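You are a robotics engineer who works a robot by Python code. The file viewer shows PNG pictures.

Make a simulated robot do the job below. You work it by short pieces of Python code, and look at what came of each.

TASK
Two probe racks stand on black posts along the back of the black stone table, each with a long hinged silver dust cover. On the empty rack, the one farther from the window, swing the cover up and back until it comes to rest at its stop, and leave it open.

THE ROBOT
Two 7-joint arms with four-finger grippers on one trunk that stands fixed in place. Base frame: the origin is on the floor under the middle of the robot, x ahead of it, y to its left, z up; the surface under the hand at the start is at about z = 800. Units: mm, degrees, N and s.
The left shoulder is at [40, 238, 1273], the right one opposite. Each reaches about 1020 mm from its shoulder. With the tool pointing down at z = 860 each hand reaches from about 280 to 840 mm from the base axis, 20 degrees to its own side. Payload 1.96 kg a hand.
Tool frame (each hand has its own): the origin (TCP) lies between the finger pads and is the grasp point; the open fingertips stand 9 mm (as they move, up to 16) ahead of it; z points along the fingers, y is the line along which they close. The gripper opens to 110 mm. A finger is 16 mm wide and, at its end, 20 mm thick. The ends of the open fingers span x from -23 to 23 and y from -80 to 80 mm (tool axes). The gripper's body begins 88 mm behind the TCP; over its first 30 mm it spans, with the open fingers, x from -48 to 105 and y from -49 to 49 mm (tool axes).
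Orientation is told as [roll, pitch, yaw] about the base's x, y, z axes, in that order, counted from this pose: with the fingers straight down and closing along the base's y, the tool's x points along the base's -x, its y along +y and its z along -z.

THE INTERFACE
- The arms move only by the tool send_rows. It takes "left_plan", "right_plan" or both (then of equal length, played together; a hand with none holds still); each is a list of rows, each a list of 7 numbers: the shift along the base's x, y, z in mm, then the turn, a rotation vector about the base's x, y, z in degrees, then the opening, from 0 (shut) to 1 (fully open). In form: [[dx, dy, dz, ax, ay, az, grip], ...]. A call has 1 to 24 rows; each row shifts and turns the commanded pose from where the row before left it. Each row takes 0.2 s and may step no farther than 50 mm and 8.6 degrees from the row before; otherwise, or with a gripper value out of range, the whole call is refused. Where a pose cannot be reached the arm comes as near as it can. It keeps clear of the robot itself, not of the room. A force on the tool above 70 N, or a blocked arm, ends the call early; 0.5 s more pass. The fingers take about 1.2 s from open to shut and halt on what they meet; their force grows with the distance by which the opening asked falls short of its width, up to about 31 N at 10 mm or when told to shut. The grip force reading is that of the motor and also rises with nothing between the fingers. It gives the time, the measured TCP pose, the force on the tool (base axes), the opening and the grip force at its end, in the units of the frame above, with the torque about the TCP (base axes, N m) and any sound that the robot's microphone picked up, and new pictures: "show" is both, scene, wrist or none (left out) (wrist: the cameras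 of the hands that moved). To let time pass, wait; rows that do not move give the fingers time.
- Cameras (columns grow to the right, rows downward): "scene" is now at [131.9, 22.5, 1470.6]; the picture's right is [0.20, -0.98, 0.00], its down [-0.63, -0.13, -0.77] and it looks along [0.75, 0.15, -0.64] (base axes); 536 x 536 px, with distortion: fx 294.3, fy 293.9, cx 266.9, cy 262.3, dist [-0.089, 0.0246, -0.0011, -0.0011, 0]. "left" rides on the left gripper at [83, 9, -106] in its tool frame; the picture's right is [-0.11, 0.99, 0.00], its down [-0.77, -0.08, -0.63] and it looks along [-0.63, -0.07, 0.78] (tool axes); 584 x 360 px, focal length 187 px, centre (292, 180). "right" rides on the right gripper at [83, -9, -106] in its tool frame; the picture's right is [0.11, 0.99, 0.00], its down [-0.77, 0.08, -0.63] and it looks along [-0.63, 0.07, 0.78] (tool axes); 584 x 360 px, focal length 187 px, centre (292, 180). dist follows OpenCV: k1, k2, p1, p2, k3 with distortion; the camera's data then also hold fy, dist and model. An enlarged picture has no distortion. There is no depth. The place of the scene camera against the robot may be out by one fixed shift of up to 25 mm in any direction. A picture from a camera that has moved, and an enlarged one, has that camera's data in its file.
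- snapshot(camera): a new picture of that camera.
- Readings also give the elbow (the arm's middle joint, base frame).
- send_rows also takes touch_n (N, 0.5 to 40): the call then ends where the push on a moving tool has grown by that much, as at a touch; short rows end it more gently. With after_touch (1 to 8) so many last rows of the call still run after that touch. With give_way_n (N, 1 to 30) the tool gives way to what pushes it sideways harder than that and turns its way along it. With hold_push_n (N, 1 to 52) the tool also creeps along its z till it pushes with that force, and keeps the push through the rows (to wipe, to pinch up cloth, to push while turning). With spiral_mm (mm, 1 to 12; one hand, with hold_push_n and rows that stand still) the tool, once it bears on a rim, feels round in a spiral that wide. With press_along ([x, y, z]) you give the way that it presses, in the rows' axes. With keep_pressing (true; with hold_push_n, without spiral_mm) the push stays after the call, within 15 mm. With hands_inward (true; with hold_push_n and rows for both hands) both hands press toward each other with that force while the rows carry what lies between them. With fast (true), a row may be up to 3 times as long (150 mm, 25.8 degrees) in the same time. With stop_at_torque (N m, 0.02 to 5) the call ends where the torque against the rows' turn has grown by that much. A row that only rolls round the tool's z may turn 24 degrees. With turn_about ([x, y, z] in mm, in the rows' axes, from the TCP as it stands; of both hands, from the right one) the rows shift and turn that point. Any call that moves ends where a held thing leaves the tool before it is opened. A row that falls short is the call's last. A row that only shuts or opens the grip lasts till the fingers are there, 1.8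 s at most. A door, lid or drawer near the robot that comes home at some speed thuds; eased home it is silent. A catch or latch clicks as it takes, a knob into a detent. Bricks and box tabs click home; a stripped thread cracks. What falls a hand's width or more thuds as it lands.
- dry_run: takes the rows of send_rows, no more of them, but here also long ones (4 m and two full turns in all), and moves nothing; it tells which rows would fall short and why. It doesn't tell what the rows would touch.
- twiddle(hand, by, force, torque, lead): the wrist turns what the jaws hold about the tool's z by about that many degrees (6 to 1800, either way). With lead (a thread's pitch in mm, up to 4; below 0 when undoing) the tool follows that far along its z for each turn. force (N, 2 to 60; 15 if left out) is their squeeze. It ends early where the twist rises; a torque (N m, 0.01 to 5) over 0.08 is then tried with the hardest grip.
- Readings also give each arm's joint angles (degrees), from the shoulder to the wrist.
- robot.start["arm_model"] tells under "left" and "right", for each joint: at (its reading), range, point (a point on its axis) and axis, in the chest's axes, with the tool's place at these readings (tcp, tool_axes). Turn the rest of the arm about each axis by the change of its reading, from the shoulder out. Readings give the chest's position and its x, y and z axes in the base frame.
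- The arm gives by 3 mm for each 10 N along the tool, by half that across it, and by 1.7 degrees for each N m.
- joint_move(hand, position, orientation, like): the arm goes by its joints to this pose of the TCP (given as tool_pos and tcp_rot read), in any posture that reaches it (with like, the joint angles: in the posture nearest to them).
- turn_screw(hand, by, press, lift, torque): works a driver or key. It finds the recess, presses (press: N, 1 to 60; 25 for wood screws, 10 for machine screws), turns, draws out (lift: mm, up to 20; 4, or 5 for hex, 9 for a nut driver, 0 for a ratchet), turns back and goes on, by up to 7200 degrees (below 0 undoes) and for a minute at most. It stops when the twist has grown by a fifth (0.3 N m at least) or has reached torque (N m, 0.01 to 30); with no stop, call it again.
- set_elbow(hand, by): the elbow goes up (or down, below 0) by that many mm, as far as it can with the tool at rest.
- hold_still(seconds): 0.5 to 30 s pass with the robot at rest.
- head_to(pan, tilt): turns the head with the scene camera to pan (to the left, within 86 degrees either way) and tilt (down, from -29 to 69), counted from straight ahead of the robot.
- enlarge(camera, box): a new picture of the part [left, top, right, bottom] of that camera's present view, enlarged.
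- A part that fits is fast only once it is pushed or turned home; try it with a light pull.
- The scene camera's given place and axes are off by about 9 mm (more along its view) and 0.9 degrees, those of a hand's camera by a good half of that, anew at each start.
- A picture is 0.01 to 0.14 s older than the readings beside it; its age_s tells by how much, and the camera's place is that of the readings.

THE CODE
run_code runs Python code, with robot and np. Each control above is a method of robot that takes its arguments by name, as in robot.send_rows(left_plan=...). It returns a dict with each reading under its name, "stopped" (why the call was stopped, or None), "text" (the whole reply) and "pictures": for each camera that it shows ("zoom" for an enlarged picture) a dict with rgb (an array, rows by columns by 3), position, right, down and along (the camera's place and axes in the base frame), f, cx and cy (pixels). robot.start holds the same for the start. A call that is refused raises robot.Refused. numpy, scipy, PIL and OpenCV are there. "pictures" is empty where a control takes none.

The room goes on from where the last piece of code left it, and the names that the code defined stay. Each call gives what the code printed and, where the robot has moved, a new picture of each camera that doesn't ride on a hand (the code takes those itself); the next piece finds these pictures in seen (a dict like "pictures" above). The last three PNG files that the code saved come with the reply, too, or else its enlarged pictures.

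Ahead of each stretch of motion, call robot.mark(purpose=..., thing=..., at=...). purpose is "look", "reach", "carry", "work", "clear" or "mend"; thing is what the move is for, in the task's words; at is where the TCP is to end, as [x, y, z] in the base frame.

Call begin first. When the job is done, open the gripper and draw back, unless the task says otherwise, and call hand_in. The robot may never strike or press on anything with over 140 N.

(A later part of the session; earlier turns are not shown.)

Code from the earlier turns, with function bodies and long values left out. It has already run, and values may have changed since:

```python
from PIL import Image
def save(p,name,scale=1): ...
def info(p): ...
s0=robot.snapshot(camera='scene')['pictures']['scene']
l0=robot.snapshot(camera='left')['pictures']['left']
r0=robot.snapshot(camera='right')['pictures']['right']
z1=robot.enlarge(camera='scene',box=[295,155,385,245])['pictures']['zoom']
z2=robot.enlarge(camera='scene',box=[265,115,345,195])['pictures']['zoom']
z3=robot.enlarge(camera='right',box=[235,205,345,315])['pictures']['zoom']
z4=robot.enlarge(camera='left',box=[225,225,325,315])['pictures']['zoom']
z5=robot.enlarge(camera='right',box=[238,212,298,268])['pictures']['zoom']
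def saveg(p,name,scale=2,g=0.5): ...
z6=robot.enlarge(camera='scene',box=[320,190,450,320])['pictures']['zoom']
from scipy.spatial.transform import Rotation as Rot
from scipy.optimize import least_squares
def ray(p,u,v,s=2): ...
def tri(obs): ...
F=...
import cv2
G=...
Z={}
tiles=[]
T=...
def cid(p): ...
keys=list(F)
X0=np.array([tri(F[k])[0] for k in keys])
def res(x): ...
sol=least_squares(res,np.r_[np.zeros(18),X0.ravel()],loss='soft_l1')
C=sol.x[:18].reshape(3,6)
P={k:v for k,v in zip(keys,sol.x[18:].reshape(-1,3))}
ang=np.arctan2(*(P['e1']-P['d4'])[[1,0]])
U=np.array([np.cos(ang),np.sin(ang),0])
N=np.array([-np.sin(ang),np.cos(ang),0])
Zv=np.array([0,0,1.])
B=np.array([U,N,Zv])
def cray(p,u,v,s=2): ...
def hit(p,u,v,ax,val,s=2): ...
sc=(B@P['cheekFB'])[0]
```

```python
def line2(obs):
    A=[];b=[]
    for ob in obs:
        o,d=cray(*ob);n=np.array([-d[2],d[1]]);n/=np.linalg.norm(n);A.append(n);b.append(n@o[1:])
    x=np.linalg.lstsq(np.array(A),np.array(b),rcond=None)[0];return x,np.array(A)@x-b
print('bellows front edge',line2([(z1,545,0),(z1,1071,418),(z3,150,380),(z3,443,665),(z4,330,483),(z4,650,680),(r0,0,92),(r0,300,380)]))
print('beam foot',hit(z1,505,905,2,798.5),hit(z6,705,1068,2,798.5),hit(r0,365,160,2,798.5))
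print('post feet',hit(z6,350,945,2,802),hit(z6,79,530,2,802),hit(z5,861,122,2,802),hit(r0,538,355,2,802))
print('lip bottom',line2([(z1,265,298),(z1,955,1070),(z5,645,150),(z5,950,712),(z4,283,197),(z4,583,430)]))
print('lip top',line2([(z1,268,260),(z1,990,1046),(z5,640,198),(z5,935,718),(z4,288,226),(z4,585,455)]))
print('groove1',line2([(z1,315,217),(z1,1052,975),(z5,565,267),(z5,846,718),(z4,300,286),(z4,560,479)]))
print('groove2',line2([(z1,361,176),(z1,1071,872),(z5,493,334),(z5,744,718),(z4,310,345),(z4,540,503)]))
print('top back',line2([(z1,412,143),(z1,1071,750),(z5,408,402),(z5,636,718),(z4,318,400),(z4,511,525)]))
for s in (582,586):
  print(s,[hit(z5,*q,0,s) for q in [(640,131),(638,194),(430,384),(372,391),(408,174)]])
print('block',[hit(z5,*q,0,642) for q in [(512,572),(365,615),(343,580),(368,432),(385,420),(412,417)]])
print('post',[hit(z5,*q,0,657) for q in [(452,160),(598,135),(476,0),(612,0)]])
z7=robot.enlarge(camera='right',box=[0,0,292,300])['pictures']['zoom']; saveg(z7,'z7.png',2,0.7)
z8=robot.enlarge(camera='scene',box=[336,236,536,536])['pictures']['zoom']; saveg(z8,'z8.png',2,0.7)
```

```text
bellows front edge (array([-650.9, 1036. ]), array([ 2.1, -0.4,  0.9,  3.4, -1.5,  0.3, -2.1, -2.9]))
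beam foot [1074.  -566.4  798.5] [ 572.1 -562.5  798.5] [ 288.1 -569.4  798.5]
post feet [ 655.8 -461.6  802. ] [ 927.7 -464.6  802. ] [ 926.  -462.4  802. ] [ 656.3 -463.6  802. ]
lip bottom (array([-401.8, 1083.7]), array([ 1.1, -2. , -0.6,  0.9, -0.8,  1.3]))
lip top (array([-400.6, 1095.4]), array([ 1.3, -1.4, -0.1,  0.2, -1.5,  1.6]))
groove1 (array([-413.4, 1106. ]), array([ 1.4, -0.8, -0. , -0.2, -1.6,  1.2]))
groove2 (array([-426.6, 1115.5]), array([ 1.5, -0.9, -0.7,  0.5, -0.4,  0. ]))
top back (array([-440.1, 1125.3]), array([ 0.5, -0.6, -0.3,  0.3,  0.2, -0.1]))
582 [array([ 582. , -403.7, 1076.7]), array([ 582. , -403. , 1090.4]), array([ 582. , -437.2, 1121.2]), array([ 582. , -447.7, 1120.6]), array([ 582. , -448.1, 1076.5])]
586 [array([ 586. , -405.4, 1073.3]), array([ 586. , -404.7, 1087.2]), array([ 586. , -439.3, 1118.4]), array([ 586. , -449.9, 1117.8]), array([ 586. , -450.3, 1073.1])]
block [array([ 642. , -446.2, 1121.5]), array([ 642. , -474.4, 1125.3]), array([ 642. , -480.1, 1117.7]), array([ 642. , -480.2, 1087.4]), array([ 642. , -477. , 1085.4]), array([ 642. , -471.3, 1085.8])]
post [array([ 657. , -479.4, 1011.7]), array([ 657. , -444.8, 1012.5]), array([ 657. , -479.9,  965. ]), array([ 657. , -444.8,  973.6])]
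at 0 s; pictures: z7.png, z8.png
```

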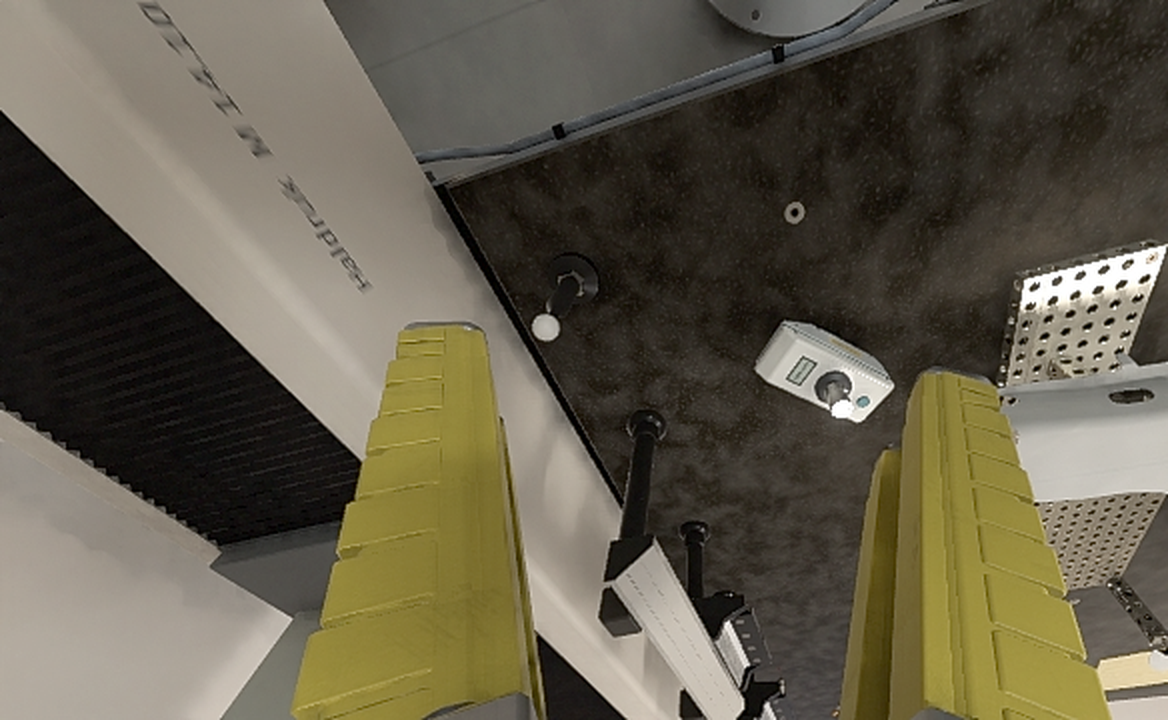

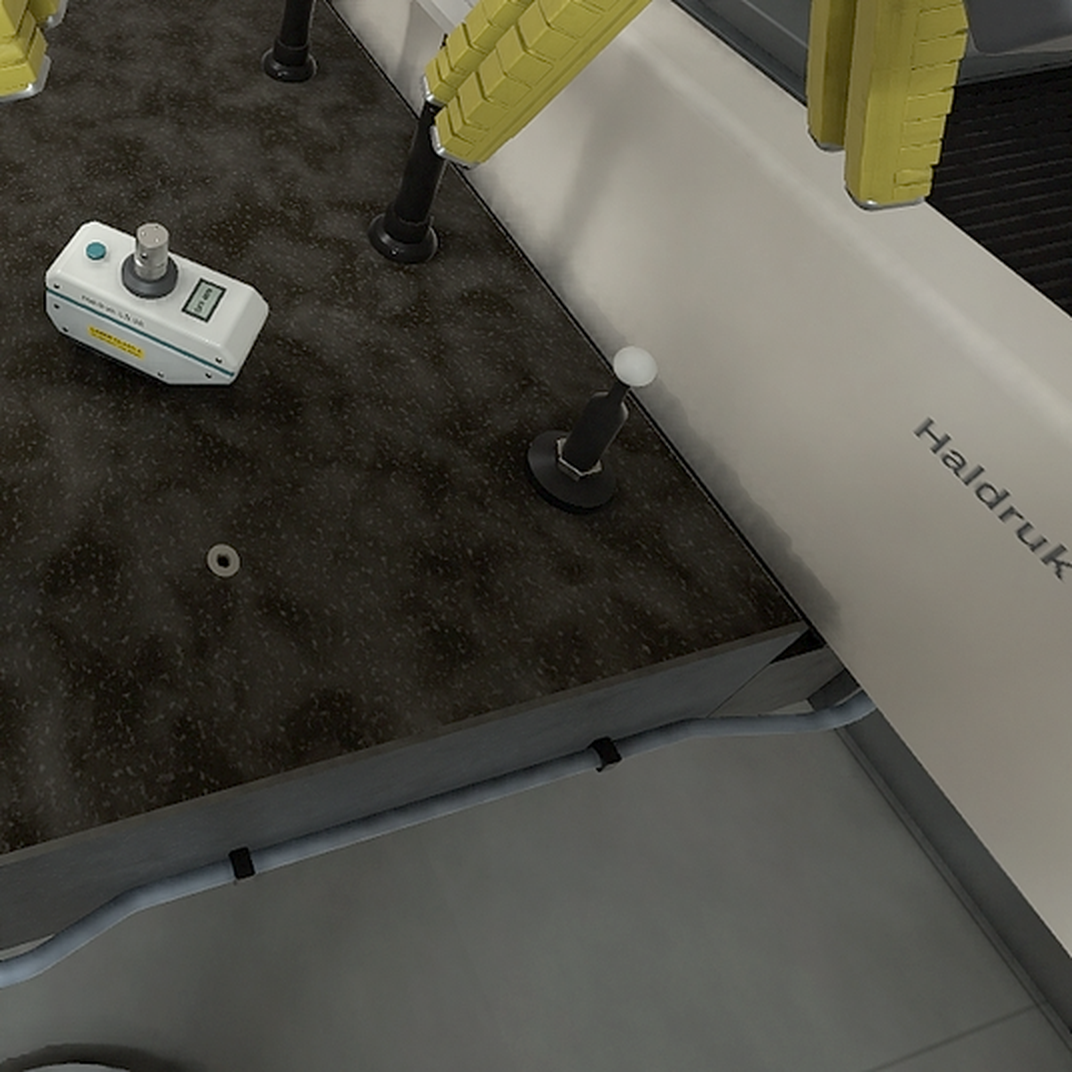

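```python
AM=robot.start['arm_model'];CH=np.array(robot.start['chest position'])
def fk(h,q):
    m=AM[h];R=np.eye(3);t=np.zeros(3);pts=[]
    for i in range(7):
        a=np.array(m['axis'][i]);a=a/np.linalg.norm(a);p=np.array(m['point'][i])
        pts.append(R@p+t+CH)
        Ri=Rot.from_rotvec(a*np.radians(q[i]-m['at'][i])).as_matrix()
        t=t+R@(p-Ri@p);R=R@Ri
    return R@np.array(m['tcp'])+t+CH,R@np.array(m['tool_axes']).T,np.array(pts)
def ik(h,pos,R,q0,ez=None):
    rg=np.array(AM[h]['range'])
    def f(q):
        p,Rq,pts=fk(h,q)
        r=list(p-pos)+list(5*np.degrees(Rot.from_matrix(Rq@R.T).as_rotvec()))+list(0.01*(q-q0))
        if ez: r.append(0.1*(pts[3][2]-ez))
        return r
    s=least_squares(f,np.clip(q0,rg[:,0]+.1,rg[:,1]-.1),bounds=(rg[:,0],rg[:,1]));return s.x,np.linalg.norm(s.fun[:6])
R0=np.diag([-1.,1,-1])
def Rof(r,h='right'): return Rot.from_euler('xyz',r[h+'_tcp_rot'],degrees=True).as_matrix()@R0
def Rtool(phi):
    x=N*np.cos(np.radians(phi))+Zv*np.sin(np.radians(phi));return np.array([x,np.cross(U,x),U]).T
def W(s,w,z): return B.T@np.array([s,w,z],float)
st=robot.start
p0=np.array(st['right_tool_pos']);Rs=Rof(st);q=np.array(st['right_joint angles'])
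pre=W(520,-433,1092);Rg=Rtool(-42)
rv=Rot.from_matrix(Rg@Rs.T).as_rotvec();print(np.degrees(rv),np.degrees(np.linalg.norm(rv)),pre)
for t in np.linspace(0.1,1,10):
    q,e=ik('right',p0+(pre-p0)*t,Rot.from_rotvec(rv*t).as_matrix()@Rs,q);pts=fk('right',q)[2];print(round(t,1),q,round(e,1),B@pts[3],B@pts[5])
Hh=W(603,-446,1120);g=W(603,-433,1092)
for a in range(0,181,30):
    Ra=Rot.from_rotvec(U*np.radians(a)).as_matrix()
    q,e=ik('right',Hh+Ra@(g-Hh),Ra@Rg,q);pts=fk('right',q)[2];print(a,q,round(e,1),B@pts[3],B@pts[5])
d=robot.dry_run(right_plan=[list(pre-p0)+list(np.degrees(rv))+[0.7],list(g-pre)+[0,0,0,0.7]]+[[0,0,0]+list(U*45)+[0.4]]*4)
print(d)
print('carriage',hit(z7,340,522,2,1036),hit(z7,220,548,2,1036))
```

```text
[ 55.8 -71.6 -20.6] 93.03768020078748 [ 653.8 -174.5 1092. ]
0.1 [ 100.5   37.1  -71.4  124.7 -119.   124.1 -133.9] 0.0 [ 164.8 -604.7 1351. ] [ 320.7 -313.9 1452.2]
0.2 [  96.    40.6  -69.   128.2 -124.8  117.6 -130.1] 0.0 [ 145.2 -620.9 1321.8] [ 304.4 -334.  1428.7]
0.3 [  90.7   44.   -66.9  131.3 -131.3  110.5 -126.2] 0.0 [ 123.7 -634.3 1289.8] [ 289.7 -352.6 1399.9]
0.4 [  84.4   47.2  -64.9  134.  -138.5  102.7 -122.1] 0.0 [ 100.7 -644.3 1255.3] [ 277.4 -369.3 1366. ]
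0.5 [  77.1   49.9  -62.9  135.7 -146.6   94.  -117.7] 0.0 [  76.7 -650.  1218.8] [ 268.4 -384.3 1327.6]
0.6 [  68.8   51.9  -60.8  136.1 -155.5   84.4 -112.8] 0.0 [  53.1 -650.6 1180.9] [ 263.2 -397.5 1285.2]
0.7 [  58.5   52.3  -56.1  134.9 -164.    74.5 -108.8] 2.5 [  30.8 -643.8 1135.7] [ 263.1 -411.3 1241. ]
0.8 [  33.1   39.8  -26.8  130.7 -164.    71.8 -130. ] 16.7 [  17.8 -569.7  996. ] [ 268.  -437.5 1193.7]
0.9 [  19.9   18.3   -6.9  126.8 -164.    69.4 -154.6] 12.8 [  37.5 -428.8  887.9] [ 276.  -440.2 1137.1]
1.0 [  16.2   11.9   -4.7  122.1 -162.2   54.9 -156. ] 0.0 [  37.5 -377.4  865.8] [ 292.2 -433.  1092. ]
0 [  24.4    7.5   -7.8  109.2 -162.6   50.4 -157.9] 0.0 [ 105.5 -369.6  886.2] [ 375.2 -433.  1092. ]
30 [  24.2   -3.8    1.6  110.8 -164.    60.3 -144.1] 0.2 [ 139.6 -295.2  883.5] [ 375.2 -420.9 1102.1]
60 [  25.1   -2.9    0.5  111.5 -164.    60.7 -112.4] 5.8 [ 142.4 -304.   886.5] [ 375.3 -420.2 1113.1]
90 [  26.6   -0.3   -1.1  111.9 -164.    60.9  -79. ] 8.9 [ 143.9 -325.2  891.8] [ 375.4 -426.  1127. ]
120 [  28.2    2.9   -2.7  111.8 -164.    60.9  -45.1] 8.3 [ 143.6 -351.3  899. ] [ 375.4 -436.1 1140.2]
150 [  29.5    5.6   -3.7  111.3 -164.    60.6  -12.1] 4.3 [ 141.7 -372.8  905.4] [ 375.3 -447.5 1148.3]
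180 [  29.9   -0.3    3.6  110.4 -164.    66.1    7.1] 0.0 [ 162.2 -336.8  905.5] [ 375.2 -459.  1148. ]
{'stopped': None, 'text': 'right hand would fall short: row 1, 2, 3, 4 (row 1: joint 5 at its end (1 is at the shoulder); short by 86.0 mm and 29.0 degrees; another posture of the arm reaches the last pose)', 'right hand would fall short': 'row 1, 2, 3, 4 (row 1: joint 5 at its end (1 is at the shoulder); short by 86.0 mm and 29.0 degrees; another posture of the arm reaches the last pose)', 'pictures': {}}
carriage [ 518.5 -734.9 1036. ] [ 517.8 -895.1 1036. ]
at 0 s; pictures: scene
```

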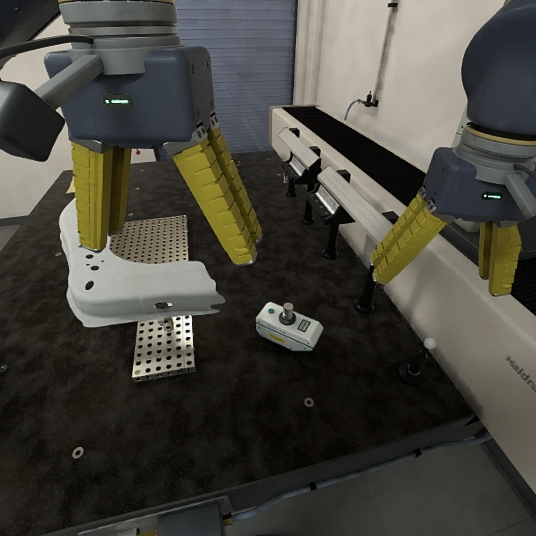

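```python
qs=np.array(st['right_joint angles'])
rng=np.random.default_rng(0)
for ez in (900,1000,1100,1200,1300,1400):
    sols=[]
    for k in range(12):
        q0=np.array([60,40,-60,120,rng.uniform(-160,160),rng.choice([-60,60]),rng.uniform(-170,170)])
        q,e=ik('right',pre,Rg,q0,ez)
        if e<1 and abs(fk('right',q)[2][3][2]-ez)<10 and not any(np.abs(q-s).max()<15 for s in sols): sols.append(q)
    for q in sols: print(ez,q,B@fk('right',q)[2][3])
```

```text
900 [ 19.   25.3 -17.1 122.1  33.3 -45.6  72.7] [   6.6 -464.   900.8]
1000 [ 31.6  43.7 -42.5 122.1 163.9  41.  -86. ] [  -7.2 -578.1 1000.2]
1000 [ 31.5  43.6 -42.3 122.1   5.3 -41.  115. ] [  -7.2 -577.6  999.5]
1100 [ 51.9  52.6 -71.3 122.1 -11.9 -47.3 148.7] [  11.9 -634.1 1099.8]
1100 [ 52.   52.6 -71.5 122.1 143.3  47.3 -55.9] [  12.  -634.3 1100.2]
1200 [  77.    53.2 -104.4  122.1  129.8   58.5  -36.2] [  50.8 -654.9 1199.6]
1300 [  98.8   45.  -134.8  122.1  -18.6  -73.5 -160.4] [ 110.3 -639.8 1299.9]
1300 [  98.7   45.  -134.7  122.1  120.5   73.4  -21.4] [ 110.1 -639.9 1299.7]
at 0 s; pictures: none, as the robot has not moved
```

```python
def totool(X): return Rs.T@(B.T@X-p0)
def hitx(p,u,v,xv):
    o,d=cray(p,u,v);o=totool(o);d=Rs.T@B.T@d;return o+d*(xv-o[0])/d[0]
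for q in [(403,275),(333,277),(440,580),(232,640),(765,312),(830,322),(765,595),(938,650)]: print(q,hitx(r0,*q,23))
for q in [(540,766),(450,742),(1040,270),(885,200),(860,140),(425,660)]: print(q,hitx(z6,*q,23))
def RL(pitch,yaw=0):
    c,s=np.cos(np.radians(pitch)),np.sin(np.radians(pitch))
    zt=-N*c-Zv*s;x=-U;return Rot.from_rotvec([0,0,np.radians(yaw)]).as_matrix()@np.array([x,np.cross(zt,x),zt]).T
pl=np.array(st['left_tool_pos']);Rl=Rof(st,'left');ql=np.array(st['left_joint angles'])
print(B@pl)
for s in (615,700):
    q=ql.copy();pre=W(s,-350,1090);Rg=RL(0)
    rv=Rot.from_matrix(Rg@Rl.T).as_rotvec();print(np.degrees(rv),pre)
    for t in np.linspace(0.2,1,5):
        q,e=ik('left',pl+(pre-pl)*t,Rot.from_rotvec(rv*t).as_matrix()@Rl,q);pts=fk('left',q)[2];print(round(t,1),q,round(e,1),B@pts[3],B@pts[5])
    for w,zz,pi in [(-405,1090,0),(-395,1140,15),(-420,1175,40),(-460,1185,60),(-490,1170,70)]:
        q,e=ik('left',W(s,w,zz),RL(pi),q);pts=fk('left',q)[2];print(pi,q,round(e,1),B@pts[3],B@pts[5])
```

```text
(403, 275) [ 23.  -55.   -1.4]
(333, 277) [ 23.  -72.8  -6.2]
(440, 580) [ 23.  -20.8 -84.7]
(232, 640) [ 23.  -42.6 -91.7]
(765, 312) [23.  57.3 -4.6]
(830, 322) [23.  77.6 -7.3]
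(765, 595) [ 23.   24.9 -85.4]
(938, 650) [ 23.   46.8 -91.5]
(540, 766) [23.  67.8  1.2]
(450, 742) [23.  81.3 -1.8]
(1040, 270) [ 23.   31.6 -86. ]
(885, 200) [ 23.   52.2 -93.9]
(860, 140) [  23.    57.6 -101.5]
(425, 660) [ 23.   88.2 -16.8]
[ 366.5    5.7 1322.5]
[-87.6 -22.   17.1] [ 705.1  -59.3 1090. ]
0.2 [  96.7   38.1  -56.7  127.9 -109.6  121.4 -119.1] 0.0 [ 569.3  276.1 1333.3] [ 428.1    4.4 1492.5]
0.4 [  80.4   38.1  -51.6  125.8 -118.1  103.3 -115.4] 0.0 [ 571.4  276.9 1232. ] [ 483.5   -3.3 1413.3]
0.6 [  63.6   34.5  -45.9  120.2 -124.6   83.5 -115.3] 0.0 [ 549.9  263.  1125. ] [ 533.1  -23.8 1316.2]
0.8 [  49.2   26.1  -39.9  109.  -124.2   62.6 -121.8] 0.0 [ 504.5  223.  1026.1] [ 576.7  -62.3 1206.3]
1.0 [  39.8   12.4  -31.6   90.3 -108.6   46.2 -145.7] 0.0 [441.7 144.3 955.7] [ 615.  -122.2 1090. ]
0 [  43.     6.7  -33.2   82.9 -109.2   44.4 -147.6] 0.0 [441.8  95.4 968.4] [ 615.  -177.2 1090. ]
15 [  53.6   11.1  -39.1   88.6 -127.7   59.3 -126. ] 0.0 [ 497.6  104.2 1033.5] [ 615.  -175.  1198.9]
40 [  73.9    8.6  -52.8   77.9 -132.8   81.7 -120.8] 0.0 [ 543.2   55.9 1169.6] [ 615.  -245.5 1321.4]
60 [  88.3   -3.3  -63.2   53.  -131.4   96.8 -131.4] 0.0 [ 513.   -34.6 1274.3] [ 615.  -346.1 1382.3]
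70 [  95.1  -18.3  -66.9   21.3 -131.2  101.5 -147.5] 0.0 [ 435.9 -123.7 1321.9] [ 615.  -412.1 1384.1]
[-87.6 -22.   17.1] [ 782.3  -23.5 1090. ]
0.2 [  96.8   39.3  -58.1  125.7 -110.   121.1 -122.4] 0.0 [ 567.7  284.9 1333.1] [ 445.1    4.4 1492.5]
0.4 [  80.6   39.5  -52.7  120.7 -116.7  102.1 -121. ] 0.0 [ 569.7  286.9 1234. ] [ 517.5   -3.2 1413.3]
0.6 [  64.7   35.2  -46.1  111.8 -119.7   81.9 -123.4] 0.0 [ 552.2  267.1 1133.3] [ 584.1  -23.8 1316.2]
0.8 [  52.4   25.6  -38.5   96.8 -114.9   62.9 -134.2] 0.0 [ 516.5  214.2 1044.4] [ 644.7  -62.3 1206.3]
1.0 [  46.3    9.9  -26.5   72.8  -99.    53.7 -163.6] 0.0 [468.6 114.1 991.5] [ 700.  -122.2 1090. ]
0 [  49.9    4.2  -27.4   64.4  -98.9   52.  -167.1] 0.0 [ 467.8   65.3 1010.3] [ 700.  -177.2 1090. ]
15 [  59.1    9.6  -36.    70.9 -115.9   60.3 -143.3] 0.0 [ 513.9   85.4 1069.8] [ 700.  -175.  1198.9]
40 [  78.     6.3  -51.2   58.4 -124.9   79.6 -136.6] 0.0 [ 542.8   37.1 1200.9] [ 700.  -245.5 1321.4]
60 [  95.9  -15.5  -57.     9.8 -128.3   92.7 -159. ] 2.8 [ 452.1 -105.8 1333.8] [ 697.4 -343.7 1381.5]
70 [  96.   -18.5  -63.9    9.8 -129.7   94.2 -155.4] 39.8 [ 434.1 -124.  1329.9] [ 665.8 -375.9 1374.3]
at 0 s; pictures: none, as the robot has not moved
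```

```python
def ctri(obs):
    A=np.zeros((3,3));b=np.zeros(3);rs=[cray(*o) for o in obs]
    for o,d in rs:
        M=np.eye(3)-np.outer(d,d);A+=M;b+=M@o
    X=np.linalg.solve(A,b)
    return X,[round(float(np.linalg.norm(np.cross(X-o,d))),1) for o,d in rs]
K=np.array([[294.3,0,266.9],[0,293.9,262.3],[0,0,1]])
def su(u,v):
    x=cv2.undistortPoints(np.array([[[u,v]]],float),K,s0['dist'],P=K)[0,0];return (s0,2*x[0],2*x[1])
print('slot',ctri([su(164,305),(l0,735,310),(r0,942,329)]))
print('corner',ctri([su(85,326),(l0,865,245),(r0,1097,284)]))
print('tip',ctri([su(225,300),(l0,637,338)]),ctri([su(203,263),(l0,690,392)]))
for qe in ([98.8,45,-134.8,122.1,-18.6,-73.5,-160.4],[77,53.2,-104.4,122.1,-18.5,-58.5,-142]):
    qe=np.array(qe)
    for t in np.linspace(0,1,9):
        p,R,pts=fk('right',qs+(qe-qs)*t);print(t,B@p,np.round(B@R[:,2],2).tolist(),B@pts[3])
```

```text
slot (array([648.6, 100.4, 958.7]), [2.2, 1.7, 1.8])
corner (array([645.2, 285.8, 936.5]), [0.8, 0.7, 0.4])
tip (array([625.9, -43.9, 965.5]), [1.0, 1.0]) (array([752.5,  -4.7, 985.8]), [0.4, 0.4])
0.0 [ 337.7 -291.8 1241.9] [0.0, -0.0, -1.0] [ 183.1 -586.1 1377.2]
0.125 [ 364.4 -258.4 1200.3] [0.04, 0.2, -0.98] [ 176.9 -593.1 1367.4]
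0.25 [ 384.  -217.6 1171. ] [0.08, 0.44, -0.9] [ 169.9 -600.1 1357.4]
0.375 [ 406.1 -183.7 1157.7] [0.15, 0.66, -0.74] [ 162.1 -607.1 1347.4]
0.5 [ 438.4 -171.4 1155.4] [0.3, 0.79, -0.53] [ 153.4 -614.  1337.4]
0.625 [ 479.3 -191.7 1153.3] [0.52, 0.79, -0.32] [ 143.9 -620.8 1327.7]
0.75 [ 517.1 -248.3 1142. ] [0.76, 0.63, -0.16] [ 133.5 -627.4 1318.1]
0.875 [ 534.9 -334.2 1119.4] [0.94, 0.34, -0.07] [ 122.3 -633.7 1308.9]
1.0 [ 520.  -432.8 1092.5] [1.0, 0.0, 0.0] [ 110.3 -639.8 1300.2]
0.0 [ 337.7 -291.8 1241.9] [0.0, -0.0, -1.0] [ 183.1 -586.1 1377.2]
0.125 [ 359.7 -260.2 1204.5] [0.03, 0.24, -0.97] [ 173.4 -599.3 1351. ]
0.25 [ 376.9 -221.1 1182.9] [0.07, 0.5, -0.86] [ 161.5 -611.2 1325.4]
0.375 [ 397.9 -189.3 1179.1] [0.15, 0.73, -0.67] [ 147.5 -621.7 1300.7]
0.5 [ 429.2 -179.  1186.1] [0.29, 0.86, -0.42] [ 131.5 -630.9 1277.2]
0.625 [ 469.7 -200.5 1190.2] [0.51, 0.84, -0.19] [ 113.7 -638.8 1255. ]
0.75 [ 508.9 -255.8 1177.8] [0.75, 0.67, -0.03] [  94.1 -645.4 1234.6]
0.875 [ 530.4 -338.2 1142.7] [0.93, 0.36, 0.03] [  73.1 -650.8 1215.9]
1.0 [ 519.7 -433.4 1090. ] [1.0, -0.0, -0.01] [  50.7 -654.9 1199.4]
at 0 s; pictures: none, as the robot has not moved
```

```python
Rg=Rtool(-42)
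for sp,ez in ((495,1290),(495,1270),(495,1310)):
    pre=W(sp,-432,1093)
    qe,e=ik('right',pre,Rg,np.array([98.8,45,-134.8,122.1,-18.6,-73.5,-160.4]),ez);print(sp,ez,qe,e)
    mind=1e9
    for t in np.linspace(0,1,41):
        p,R,pts=fk('right',qs+(qe-qs)*t)
        for a in (-23,23):
            for b in (-80,80):
                X=B@(p+R@[a,b,10]);d=np.linalg.norm(X-np.clip(X,[578,-480,1075],[990,-400,1125]));mind=min(mind,d)
    print('clear',mind)
qe,e=ik('right',pre,Rg,np.array([98.8,45,-134.8,122.1,-18.6,-73.5,-160.4]),1290)
q=qe.copy()
Hh=W(593,-446,1120);g=W(593,-432,1093)
for a in range(0,181,30):
    Ra=Rot.from_rotvec(U*np.radians(a)).as_matrix()
    q,e=ik('right',Hh+Ra@(g-Hh),Ra@Rg,q);pts=fk('right',q)[2];print(a,q,round(e,1),B@pts[3],B@pts[5])
eul=Rot.from_matrix(Rg@R0.T).as_euler('xyz',degrees=True);print(pre,eul)
```

```text
495 1290 [  97.3   48.5 -133.4  125.8  -19.5  -73.6 -163.5] 0.0002502907135486005
clear 38.464297670678555
495 1270 [  93.3   50.8 -127.5  125.8  -20.   -70.2 -168.4] 0.0007404207046421386
clear 37.01752025350566
495 1310 [ 101.    45.9 -139.   125.8  -18.7  -77.1 -158.5] 0.0003344430537825346
clear 41.05201221646831
0 [  96.9   38.7 -130.1  111.   -17.5  -66.9 -160.3] 0.0 [ 155.8 -617.5 1295.1] [ 365.2 -432.  1093. ]
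30 [  91.1   41.6 -119.3  112.6  -15.6  -62.9 -141.2] 0.0 [ 139.4 -626.9 1263.1] [ 365.2 -420.3 1103.6]
60 [  85.2   44.  -108.6  113.9  -12.9  -58.7 -122. ] 0.0 [ 123.3 -633.  1234. ] [ 365.2 -415.6 1118.7]
90 [  79.1   45.9  -97.7  114.5   -9.5  -54.3 -102.7] 0.0 [ 107.1 -636.5 1205.9] [ 365.2 -419.  1134. ]
120 [ 72.5  47.1 -86.6 114.3  -5.9 -49.6 -83.4] 0.0 [  91.1 -637.1 1176.6] [ 365.2 -429.6 1145.7]
150 [ 64.9  47.5 -75.3 113.3  -1.9 -44.7 -64.7] 0.0 [  76.3 -633.3 1143.9] [ 365.2 -444.6 1150.4]
180 [ 56.7  46.6 -63.8 111.9   2.8 -40.2 -47.1] 0.0 [  64.  -623.5 1106.3] [ 365.2 -460.  1147. ]
[ 630.7 -184.1 1093. ] [ 90.  -42.  -65.2]
at 0 s; pictures: none, as the robot has not moved
```

```python
robot.mark(purpose='reach',thing='dust cover of the empty rack',at=[float(x) for x in g])
r=robot.joint_move(hand='right',position=[float(x) for x in pre],orientation=[float(x) for x in eul],like=[float(x) for x in qe])
print(r['text'])
r1=robot.snapshot(camera='right')['pictures']['right'];saveg(r1,'r1.png',2,0.7);print(info(r1))
```

```text
t: 6.0
left_tool_pos: [330.2, 159.2, 1322.4]
left_tcp_rot: [-0.1, 0.2, 3.2]
left_force: [0.1, 1.1, -0.4]
left_ft_torque: [0.01, 0.03, 0.03]
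left_grip_width: 110.1
left_finger_force: 0.0
left_joint angles: [111.4, 36.0, -61.7, 128.8, -101.2, 137.7, -125.0]
left_elbow: [384.9, 477.9, 1424.6]
right_tool_pos: [630.7, -185.2, 1093.7]
right_tcp_rot: [90.2, -42.1, -65.4]
right_force: [-0.3, -1.0, -0.2]
right_ft_torque: [0.0, 0.0, -0.01]
right_grip_width: 110.0
right_finger_force: 0.1
right_joint angles: [95.7, 49.4, -131.1, 125.8, -19.6, -72.6, -165.5]
right_elbow: [349.4, -559.4, 1282.6]
chest position: [-0.3, 0.5, 1272.8]
chest axes: [[1.0, 0.0, 0.0], [0.0, 1.0, -0.0001], [0.0, 0.0001, 1.0]]
head pan, tilt: [11.4, 39.8]
{'position': array([ 511.6, -178. , 1030.1]), 'right': array([-0.3,  0.7,  0.7]), 'down': array([-0.4, -0.7,  0.6]), 'along': array([ 0.9, -0.1,  0.5]), 'f': 187.2, 'cx': 292.0, 'cy': 180.0, 'age_s': 0.045}
at 6 s; pictures: scene, r1.png
```

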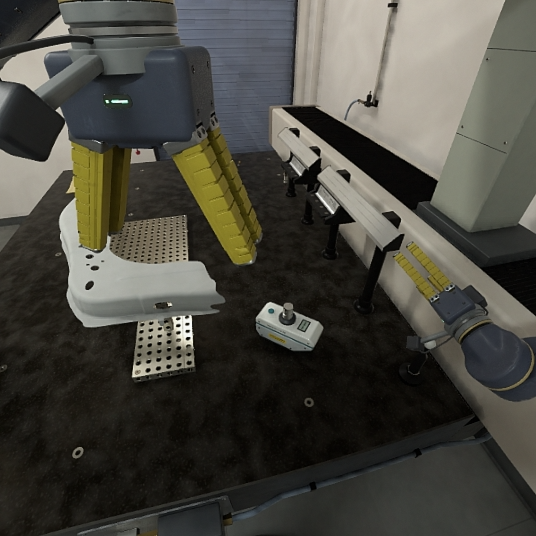

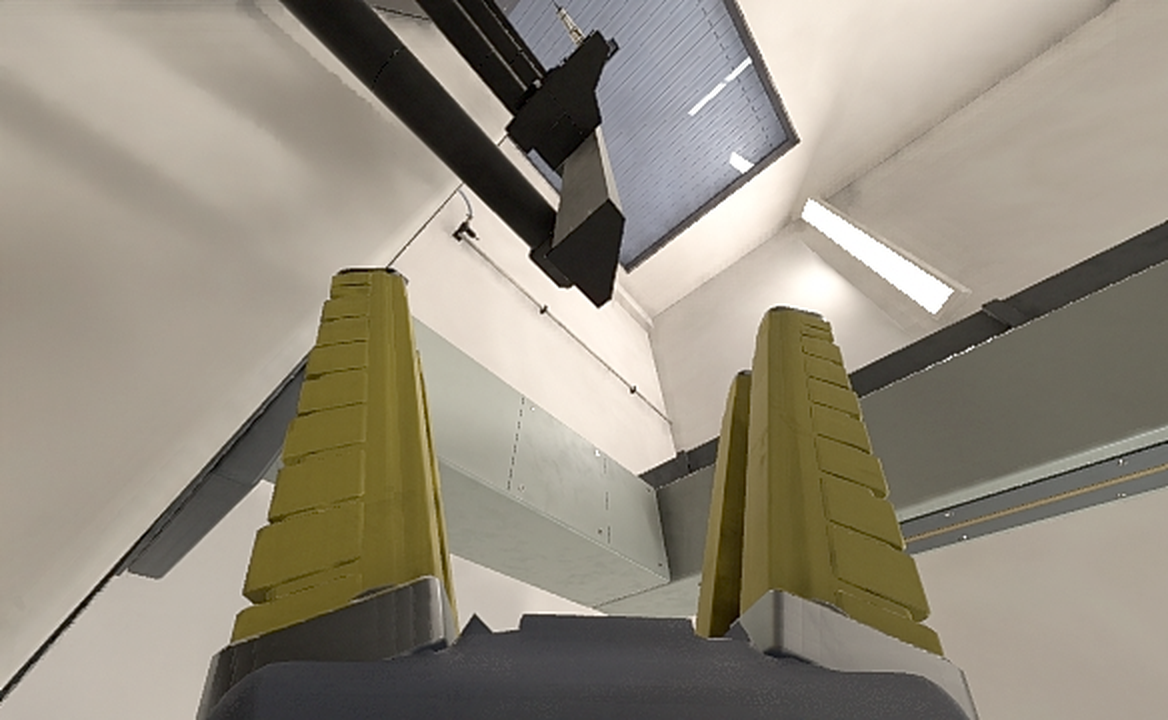

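```python
y1=robot.enlarge(camera='right',box=[255,92,330,160])['pictures']['zoom'];saveg(y1,'y1.png',2,0.45)
y2=robot.enlarge(camera='scene',box=[362,200,426,264])['pictures']['zoom'];saveg(y2,'y2.png',2,0.45)
y3=robot.enlarge(camera='right',box=[230,0,350,120])['pictures']['zoom'];saveg(y3,'y3.png',2,0.45)
```

```text
at 6 s; pictures: y1.png, y2.png, y3.png
```

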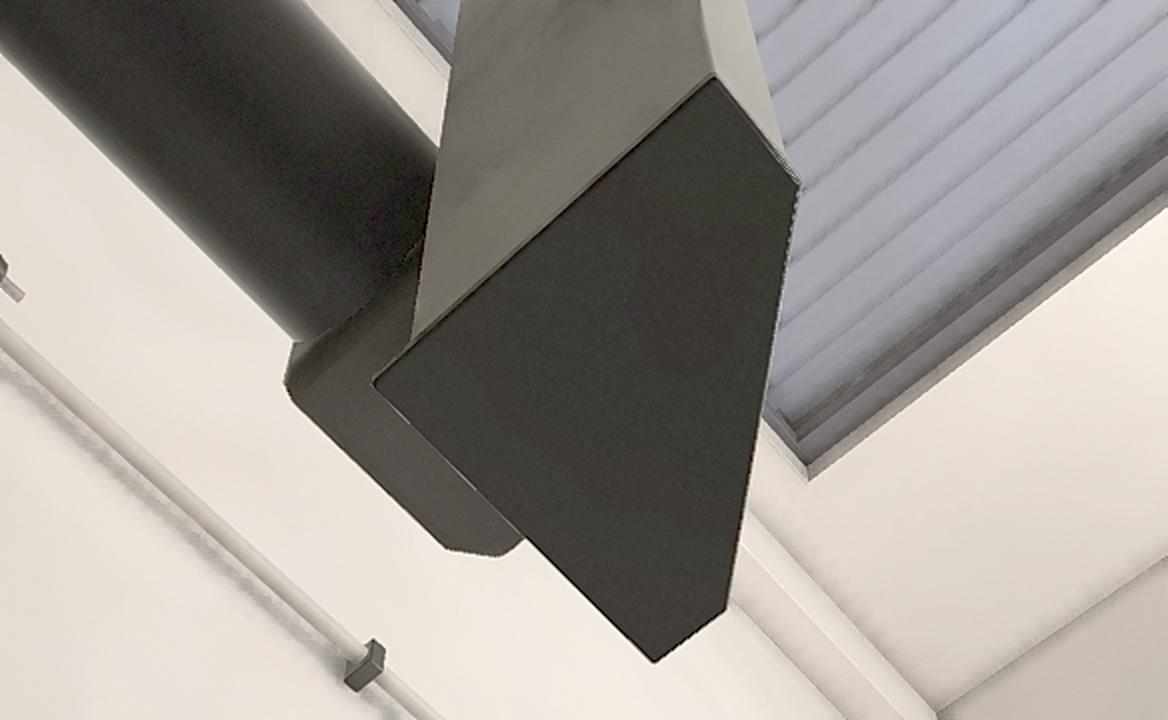

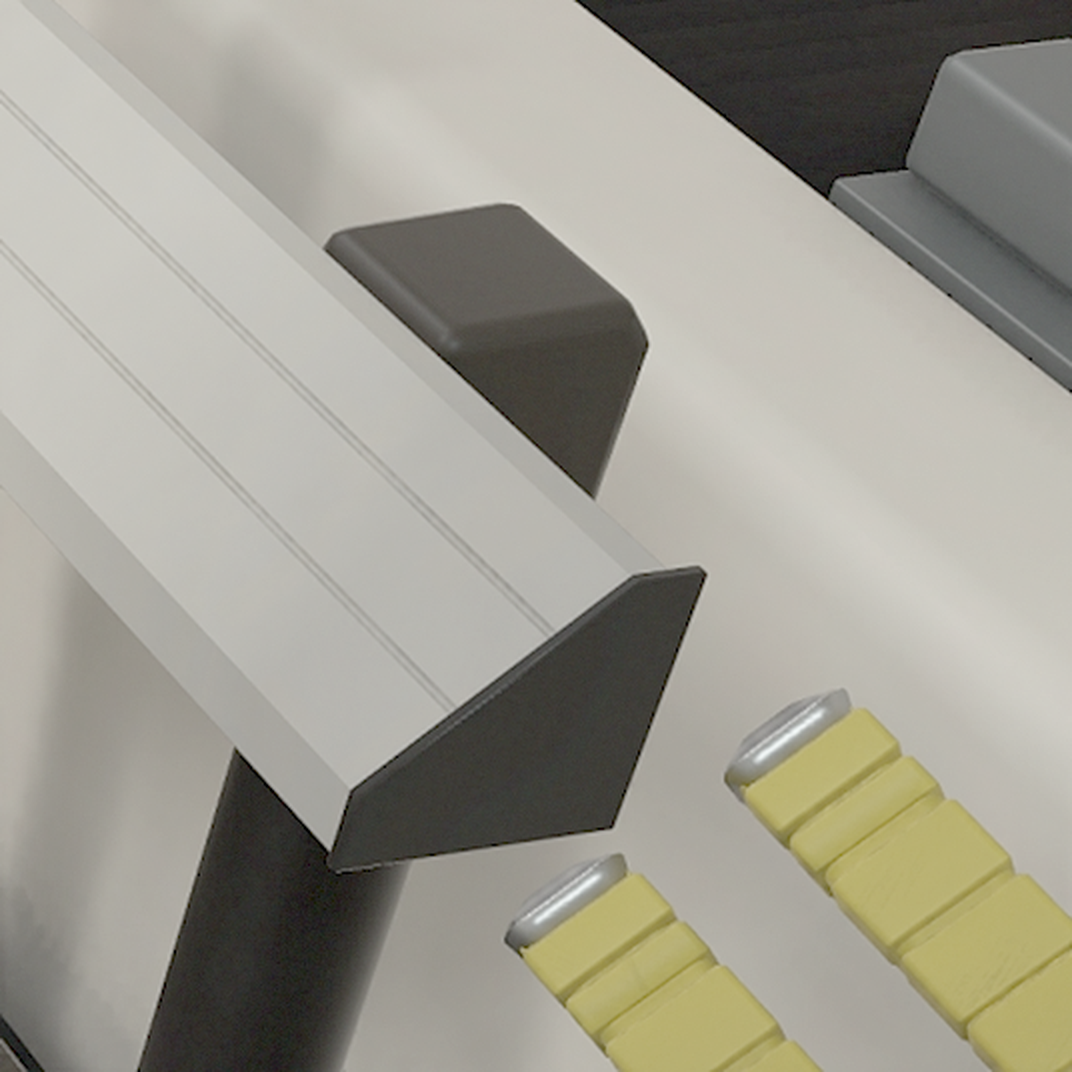

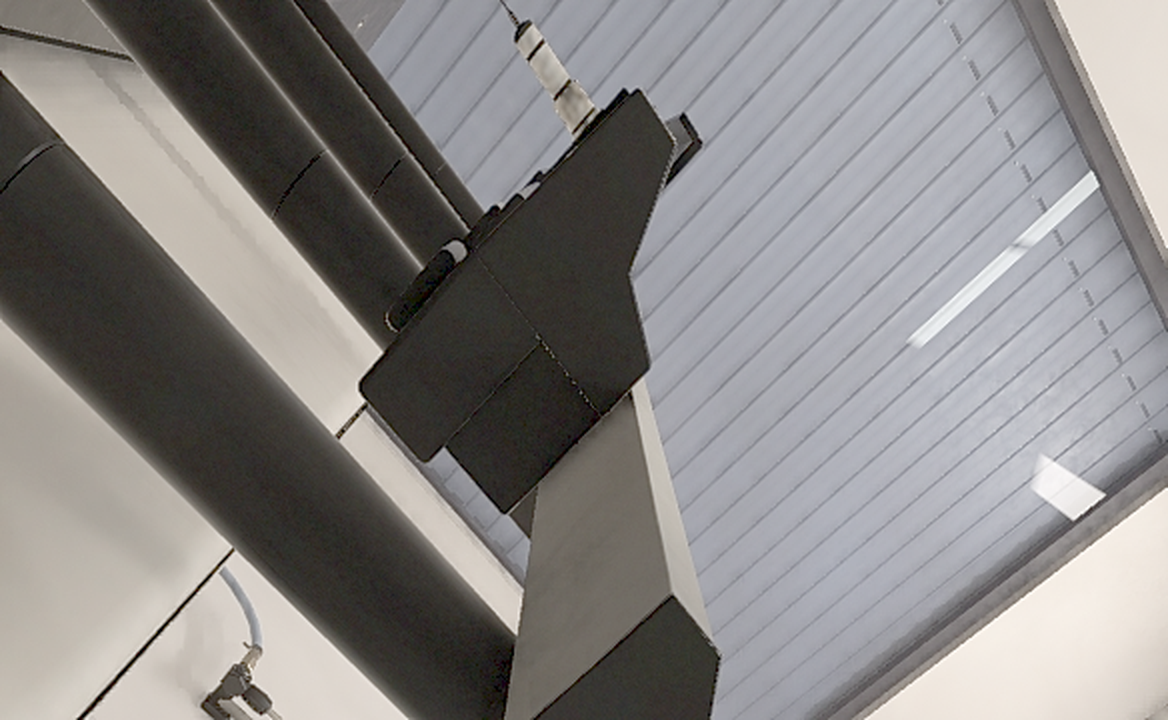

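```python
R1=Rof(r);p1=np.array(r['right_tool_pos'])
F2={k:v for k,v in F.items() if k[0] not in 'p2'}
F2.update({'FB':[(z5,640,131),(y1,714,76),(y2,334,872)],
'FU':[(z5,637,193),(y1,799,186),(y2,356,795)],
'TF':[(z5,430,382),(y1,727,609),(y2,640,582)],
'TB':[(z5,371,389),(y1,653,663),(y2,707,573)],
'BB':[(z5,408,174),(y1,372,383),(y2,612,828)]})
F2['cheekFB']=F2['cheekFB']+[(y3,638,89)]
def toolR(p):
    # tool rotation for a right-camera picture, from its camera axes
    A=np.array([p['right'],p['down'],p['along']]).T;A0=np.array([r0['right'],r0['down'],r0['along']]).T
    return Rot.from_matrix(A@A0.T).as_matrix()
def cr(ob,C):
    o,d=ray(*ob);i=cid(ob[0]);c=C[i];D=toolR(ob[0]) if i==2 else np.eye(3)
    return o+D@c[:3],Rot.from_rotvec(np.radians(D@c[3:])).apply(d)
keys=list(F2);X0=np.array([tri(F2[k])[0] for k in keys])
def res(x):
    C=x[:18].reshape(3,6);X=x[18:].reshape(-1,3);rr=[]
    for k,Pp in zip(keys,X):
        for ob in F2[k]:
            o,d=cr(ob,C);e=(Pp-o)/np.linalg.norm(Pp-o);rr+=list(np.cross(e,d)/0.001)
    rr+=list(C[0,:3]/14)+list(C[0,3:]/0.55)+list(C[1:,:3].ravel()/3)+list(C[1:,3:].ravel()/0.3)
    gg=lambda k:X[keys.index(k)]
    rr+=[(gg('wA')[2]-gg('wB')[2])/0.5,(gg('d4')[2]-gg('e1')[2])/0.5,(gg('TB')[2]-gg('farTB')[2])/0.5,(gg('TF')[2]-gg('farTF')[2])/0.5]
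    return np.array(rr)
sol=least_squares(res,np.r_[C.ravel(),X0.ravel()],loss='soft_l1')
C=sol.x[:18].reshape(3,6);print(np.round(C,2).tolist(),sol.cost)
P={k:v for k,v in zip(keys,sol.x[18:].reshape(-1,3))}
for k in P: print(k,B@P[k])
print(np.degrees(np.arctan2(*(P['farTF']-P['TF'])[[1,0]])))
def cray(p,u,v,s=2):
    o,d=cr((p,u,v,s),C);return B@o,B@d
print('tcp',B@p1)
print('body back bottom',hit(y1,412,340,2,(B@P['BB'])[2]+0.8),hit(y1,458,0,2,(B@P['BB'])[2]+0.8))
def proj(p,X,s=2):
    i=cid(p);c=C[i];D=toolR(p) if i==2 else np.eye(3)
    d=Rot.from_rotvec(np.radians(D@c[3:])).inv().apply(X-p['position']-D@c[:3])
    return s*np.array([p['cx']+p['f']*(d@p['right'])/(d@p['along']),p['cy']+p['f']*(d@p['down'])/(d@p['along'])])
for a in (-23,-7,7,23): print(a,proj(y2,p1+R1@[a,79,1]))
```

```text
[[1.19, 10.39, 3.2, -0.16, -0.58, -0.09], [-2.47, -1.56, 1.26, -0.37, -0.23, 0.11], [0.07, -0.5, -0.94, 0.51, -0.14, 0.09]] 8.821523189230438
d1 [ 931.5 -369.6 1050.7]
d2 [ 893.8 -370.  1049.9]
d3 [ 855.4 -369.8 1049.9]
d4 [ 817.5 -370.  1049.2]
farTB [ 986.  -446.6 1122.3]
farTF [ 986.9 -438.1 1122.7]
farFU [ 986.7 -403.7 1092.3]
e1 [1213.2 -368.6 1049. ]
e4 [1101.9 -369.5 1047.2]
ruby [1217.3 -366.7  947.3]
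cheekFB [ 789.4 -356.7 1028.8]
wA [ 412.9 -197.3  799. ]
wB [414.2 308.1 799. ]
sph [ 412.  -467.4  937.4]
btn [ 625.8 -158.6  896.3]
h1 [720.4 271.8 990.4]
h2 [785.7 271.6 991.6]
FB [ 577.3 -402.3 1079. ]
FU [ 577.8 -402.5 1092. ]
TF [ 577.6 -436.  1122.6]
TB [ 577.4 -446.2 1122.3]
BB [ 577.4 -446.1 1079. ]
24.543850535948994
tcp [ 494.5 -433.  1093.7]
body back bottom [ 582.5 -441.7 1079.8] [ 709.9 -442.1 1079.8]
-23 [873.6 685. ]
-7 [753.  774.1]
7 [649.1 850.9]
23 [532.3 937.2]
at 6 s; pictures: none, as the robot has not moved
```

```python
def rep(r):
    Rr=Rof(r);x=B@Rr[:,0]
    print('stop',r['stopped'],'| tcp',B@np.array(r['right_tool_pos']),'phi',round(np.degrees(np.arctan2(x[2],x[1])),1),'F',B@np.array(r['right_force']),'T',np.round(B@np.array(r['right_ft_torque']),2).tolist(),'w',r['right_grip_width'],r['right_finger_force'],'elb',B@np.array(r['right_elbow']),r['right_joint angles'],[ (k,v) for k,v in r.items() if 'sound' in k or 'hear' in k])
g=W(596,-431,1095);d=g-p1
robot.mark(purpose='reach',thing='dust cover of the empty rack',at=[float(x) for x in g])
rows=[list(d*f)+[0,0,0,o] for f,o in zip((0.2,0.27,0.25,0.17,0.11),(0.85,0.7,0.6,0.52,0.5))]
r=robot.send_rows(right_plan=rows,show='wrist');rep(r)
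r2=r['pictures']['right'];saveg(r2,'r2.png',2,0.6)
y2b=robot.enlarge(camera='scene',box=[350,195,440,285])['pictures']['zoom'];saveg(y2b,'y2.png',2,0.6)
```

```text
stop None | tcp [ 593.6 -429.7 1095.2] phi -41.9 F [-1.  -0.1  0. ] T [0.0, 0.01, 0.04] w 55.8 2.4 elb [ 154.5 -618.3 1290.3] [95.8, 39.1, -128.2, 111.1, -17.4, -66.3, -162.0] []
at 7 s; pictures: scene, r2.png, y2.png
```

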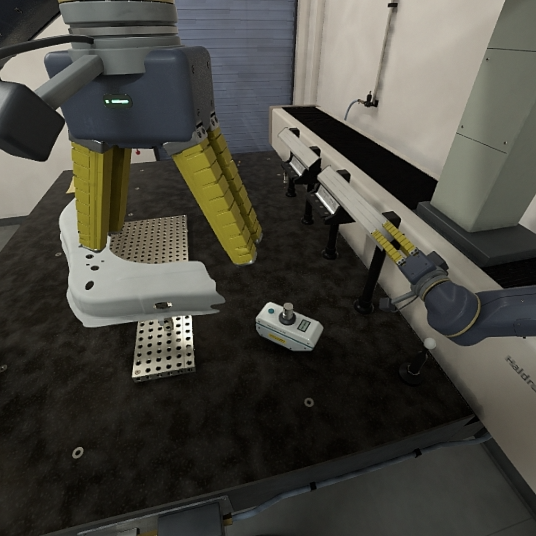

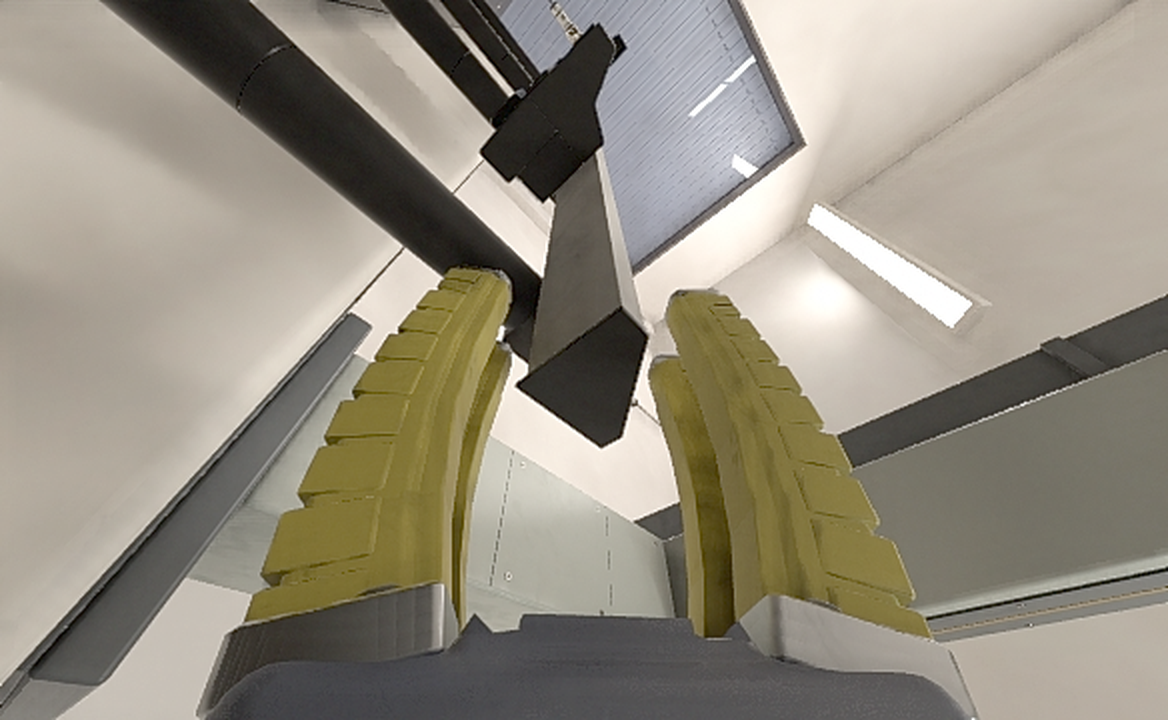

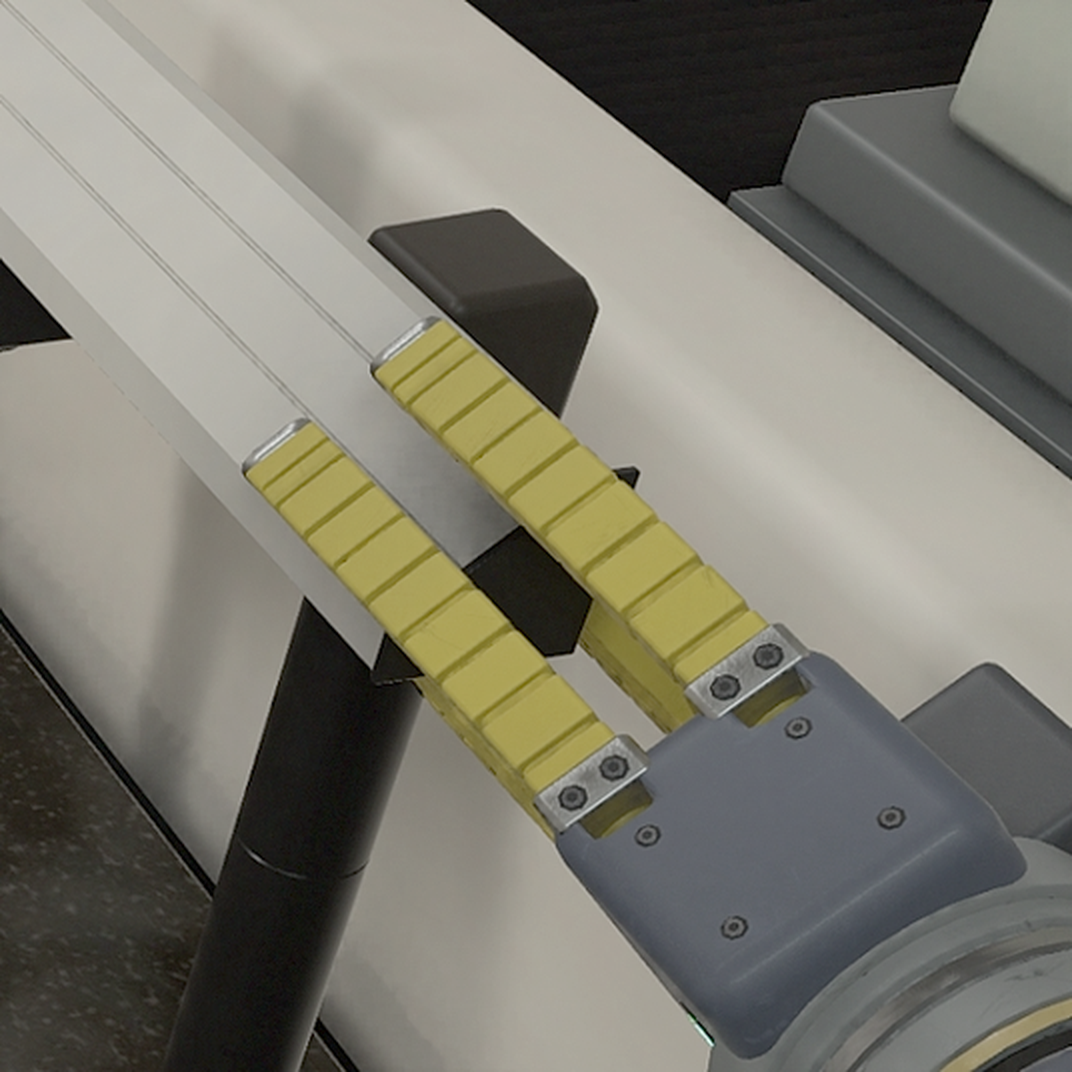

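```python
R2=Rof(r);p2=np.array(r['right_tool_pos'])
for k,q in {'FB':(621,306),'FU':(648,335),'TF':(620,438),'TB':(604,447),'BB':(517,385)}.items():
    X=hit(r2,*q,0,577.5);print(k,X,R2.T@(B.T@X-p2))
robot.mark(purpose='reach',thing='dust cover of the empty rack',at=[float(x) for x in g])
r=robot.send_rows(right_plan=[[0,0,0,0,0,0,0.26]],show='wrist');rep(r)
r3=r['pictures']['right'];saveg(r3,'r3.png',2,0.6)
y4=robot.enlarge(camera='right',box=[220,120,370,235])['pictures']['zoom'];saveg(y4,'y4.png',2,0.5)
```

```text
FB [ 577.5 -402.1 1077.9] [ 32.1   5.7 -16.1]
FU [ 577.5 -402.3 1090.7] [ 23.4  15.  -16.1]
TF [ 577.5 -436.8 1121.4] [-22.8  14.9 -16. ]
TB [ 577.5 -444.4 1121.5] [-28.6   9.8 -16. ]
BB [ 577.5 -444.7 1078.6] [ -0.1 -22.3 -16.2]
stop None | tcp [ 593.8 -429.4 1095.3] phi -41.9 F [-0.  -0.3  0.9] T [-0.02, -0.02, 0.02] w 30.3 4.2 elb [ 154.5 -618.3 1290.3] [95.8, 39.1, -128.2, 111.1, -17.4, -66.3, -162.1] []
at 8 s; pictures: scene, r3.png, y4.png
```

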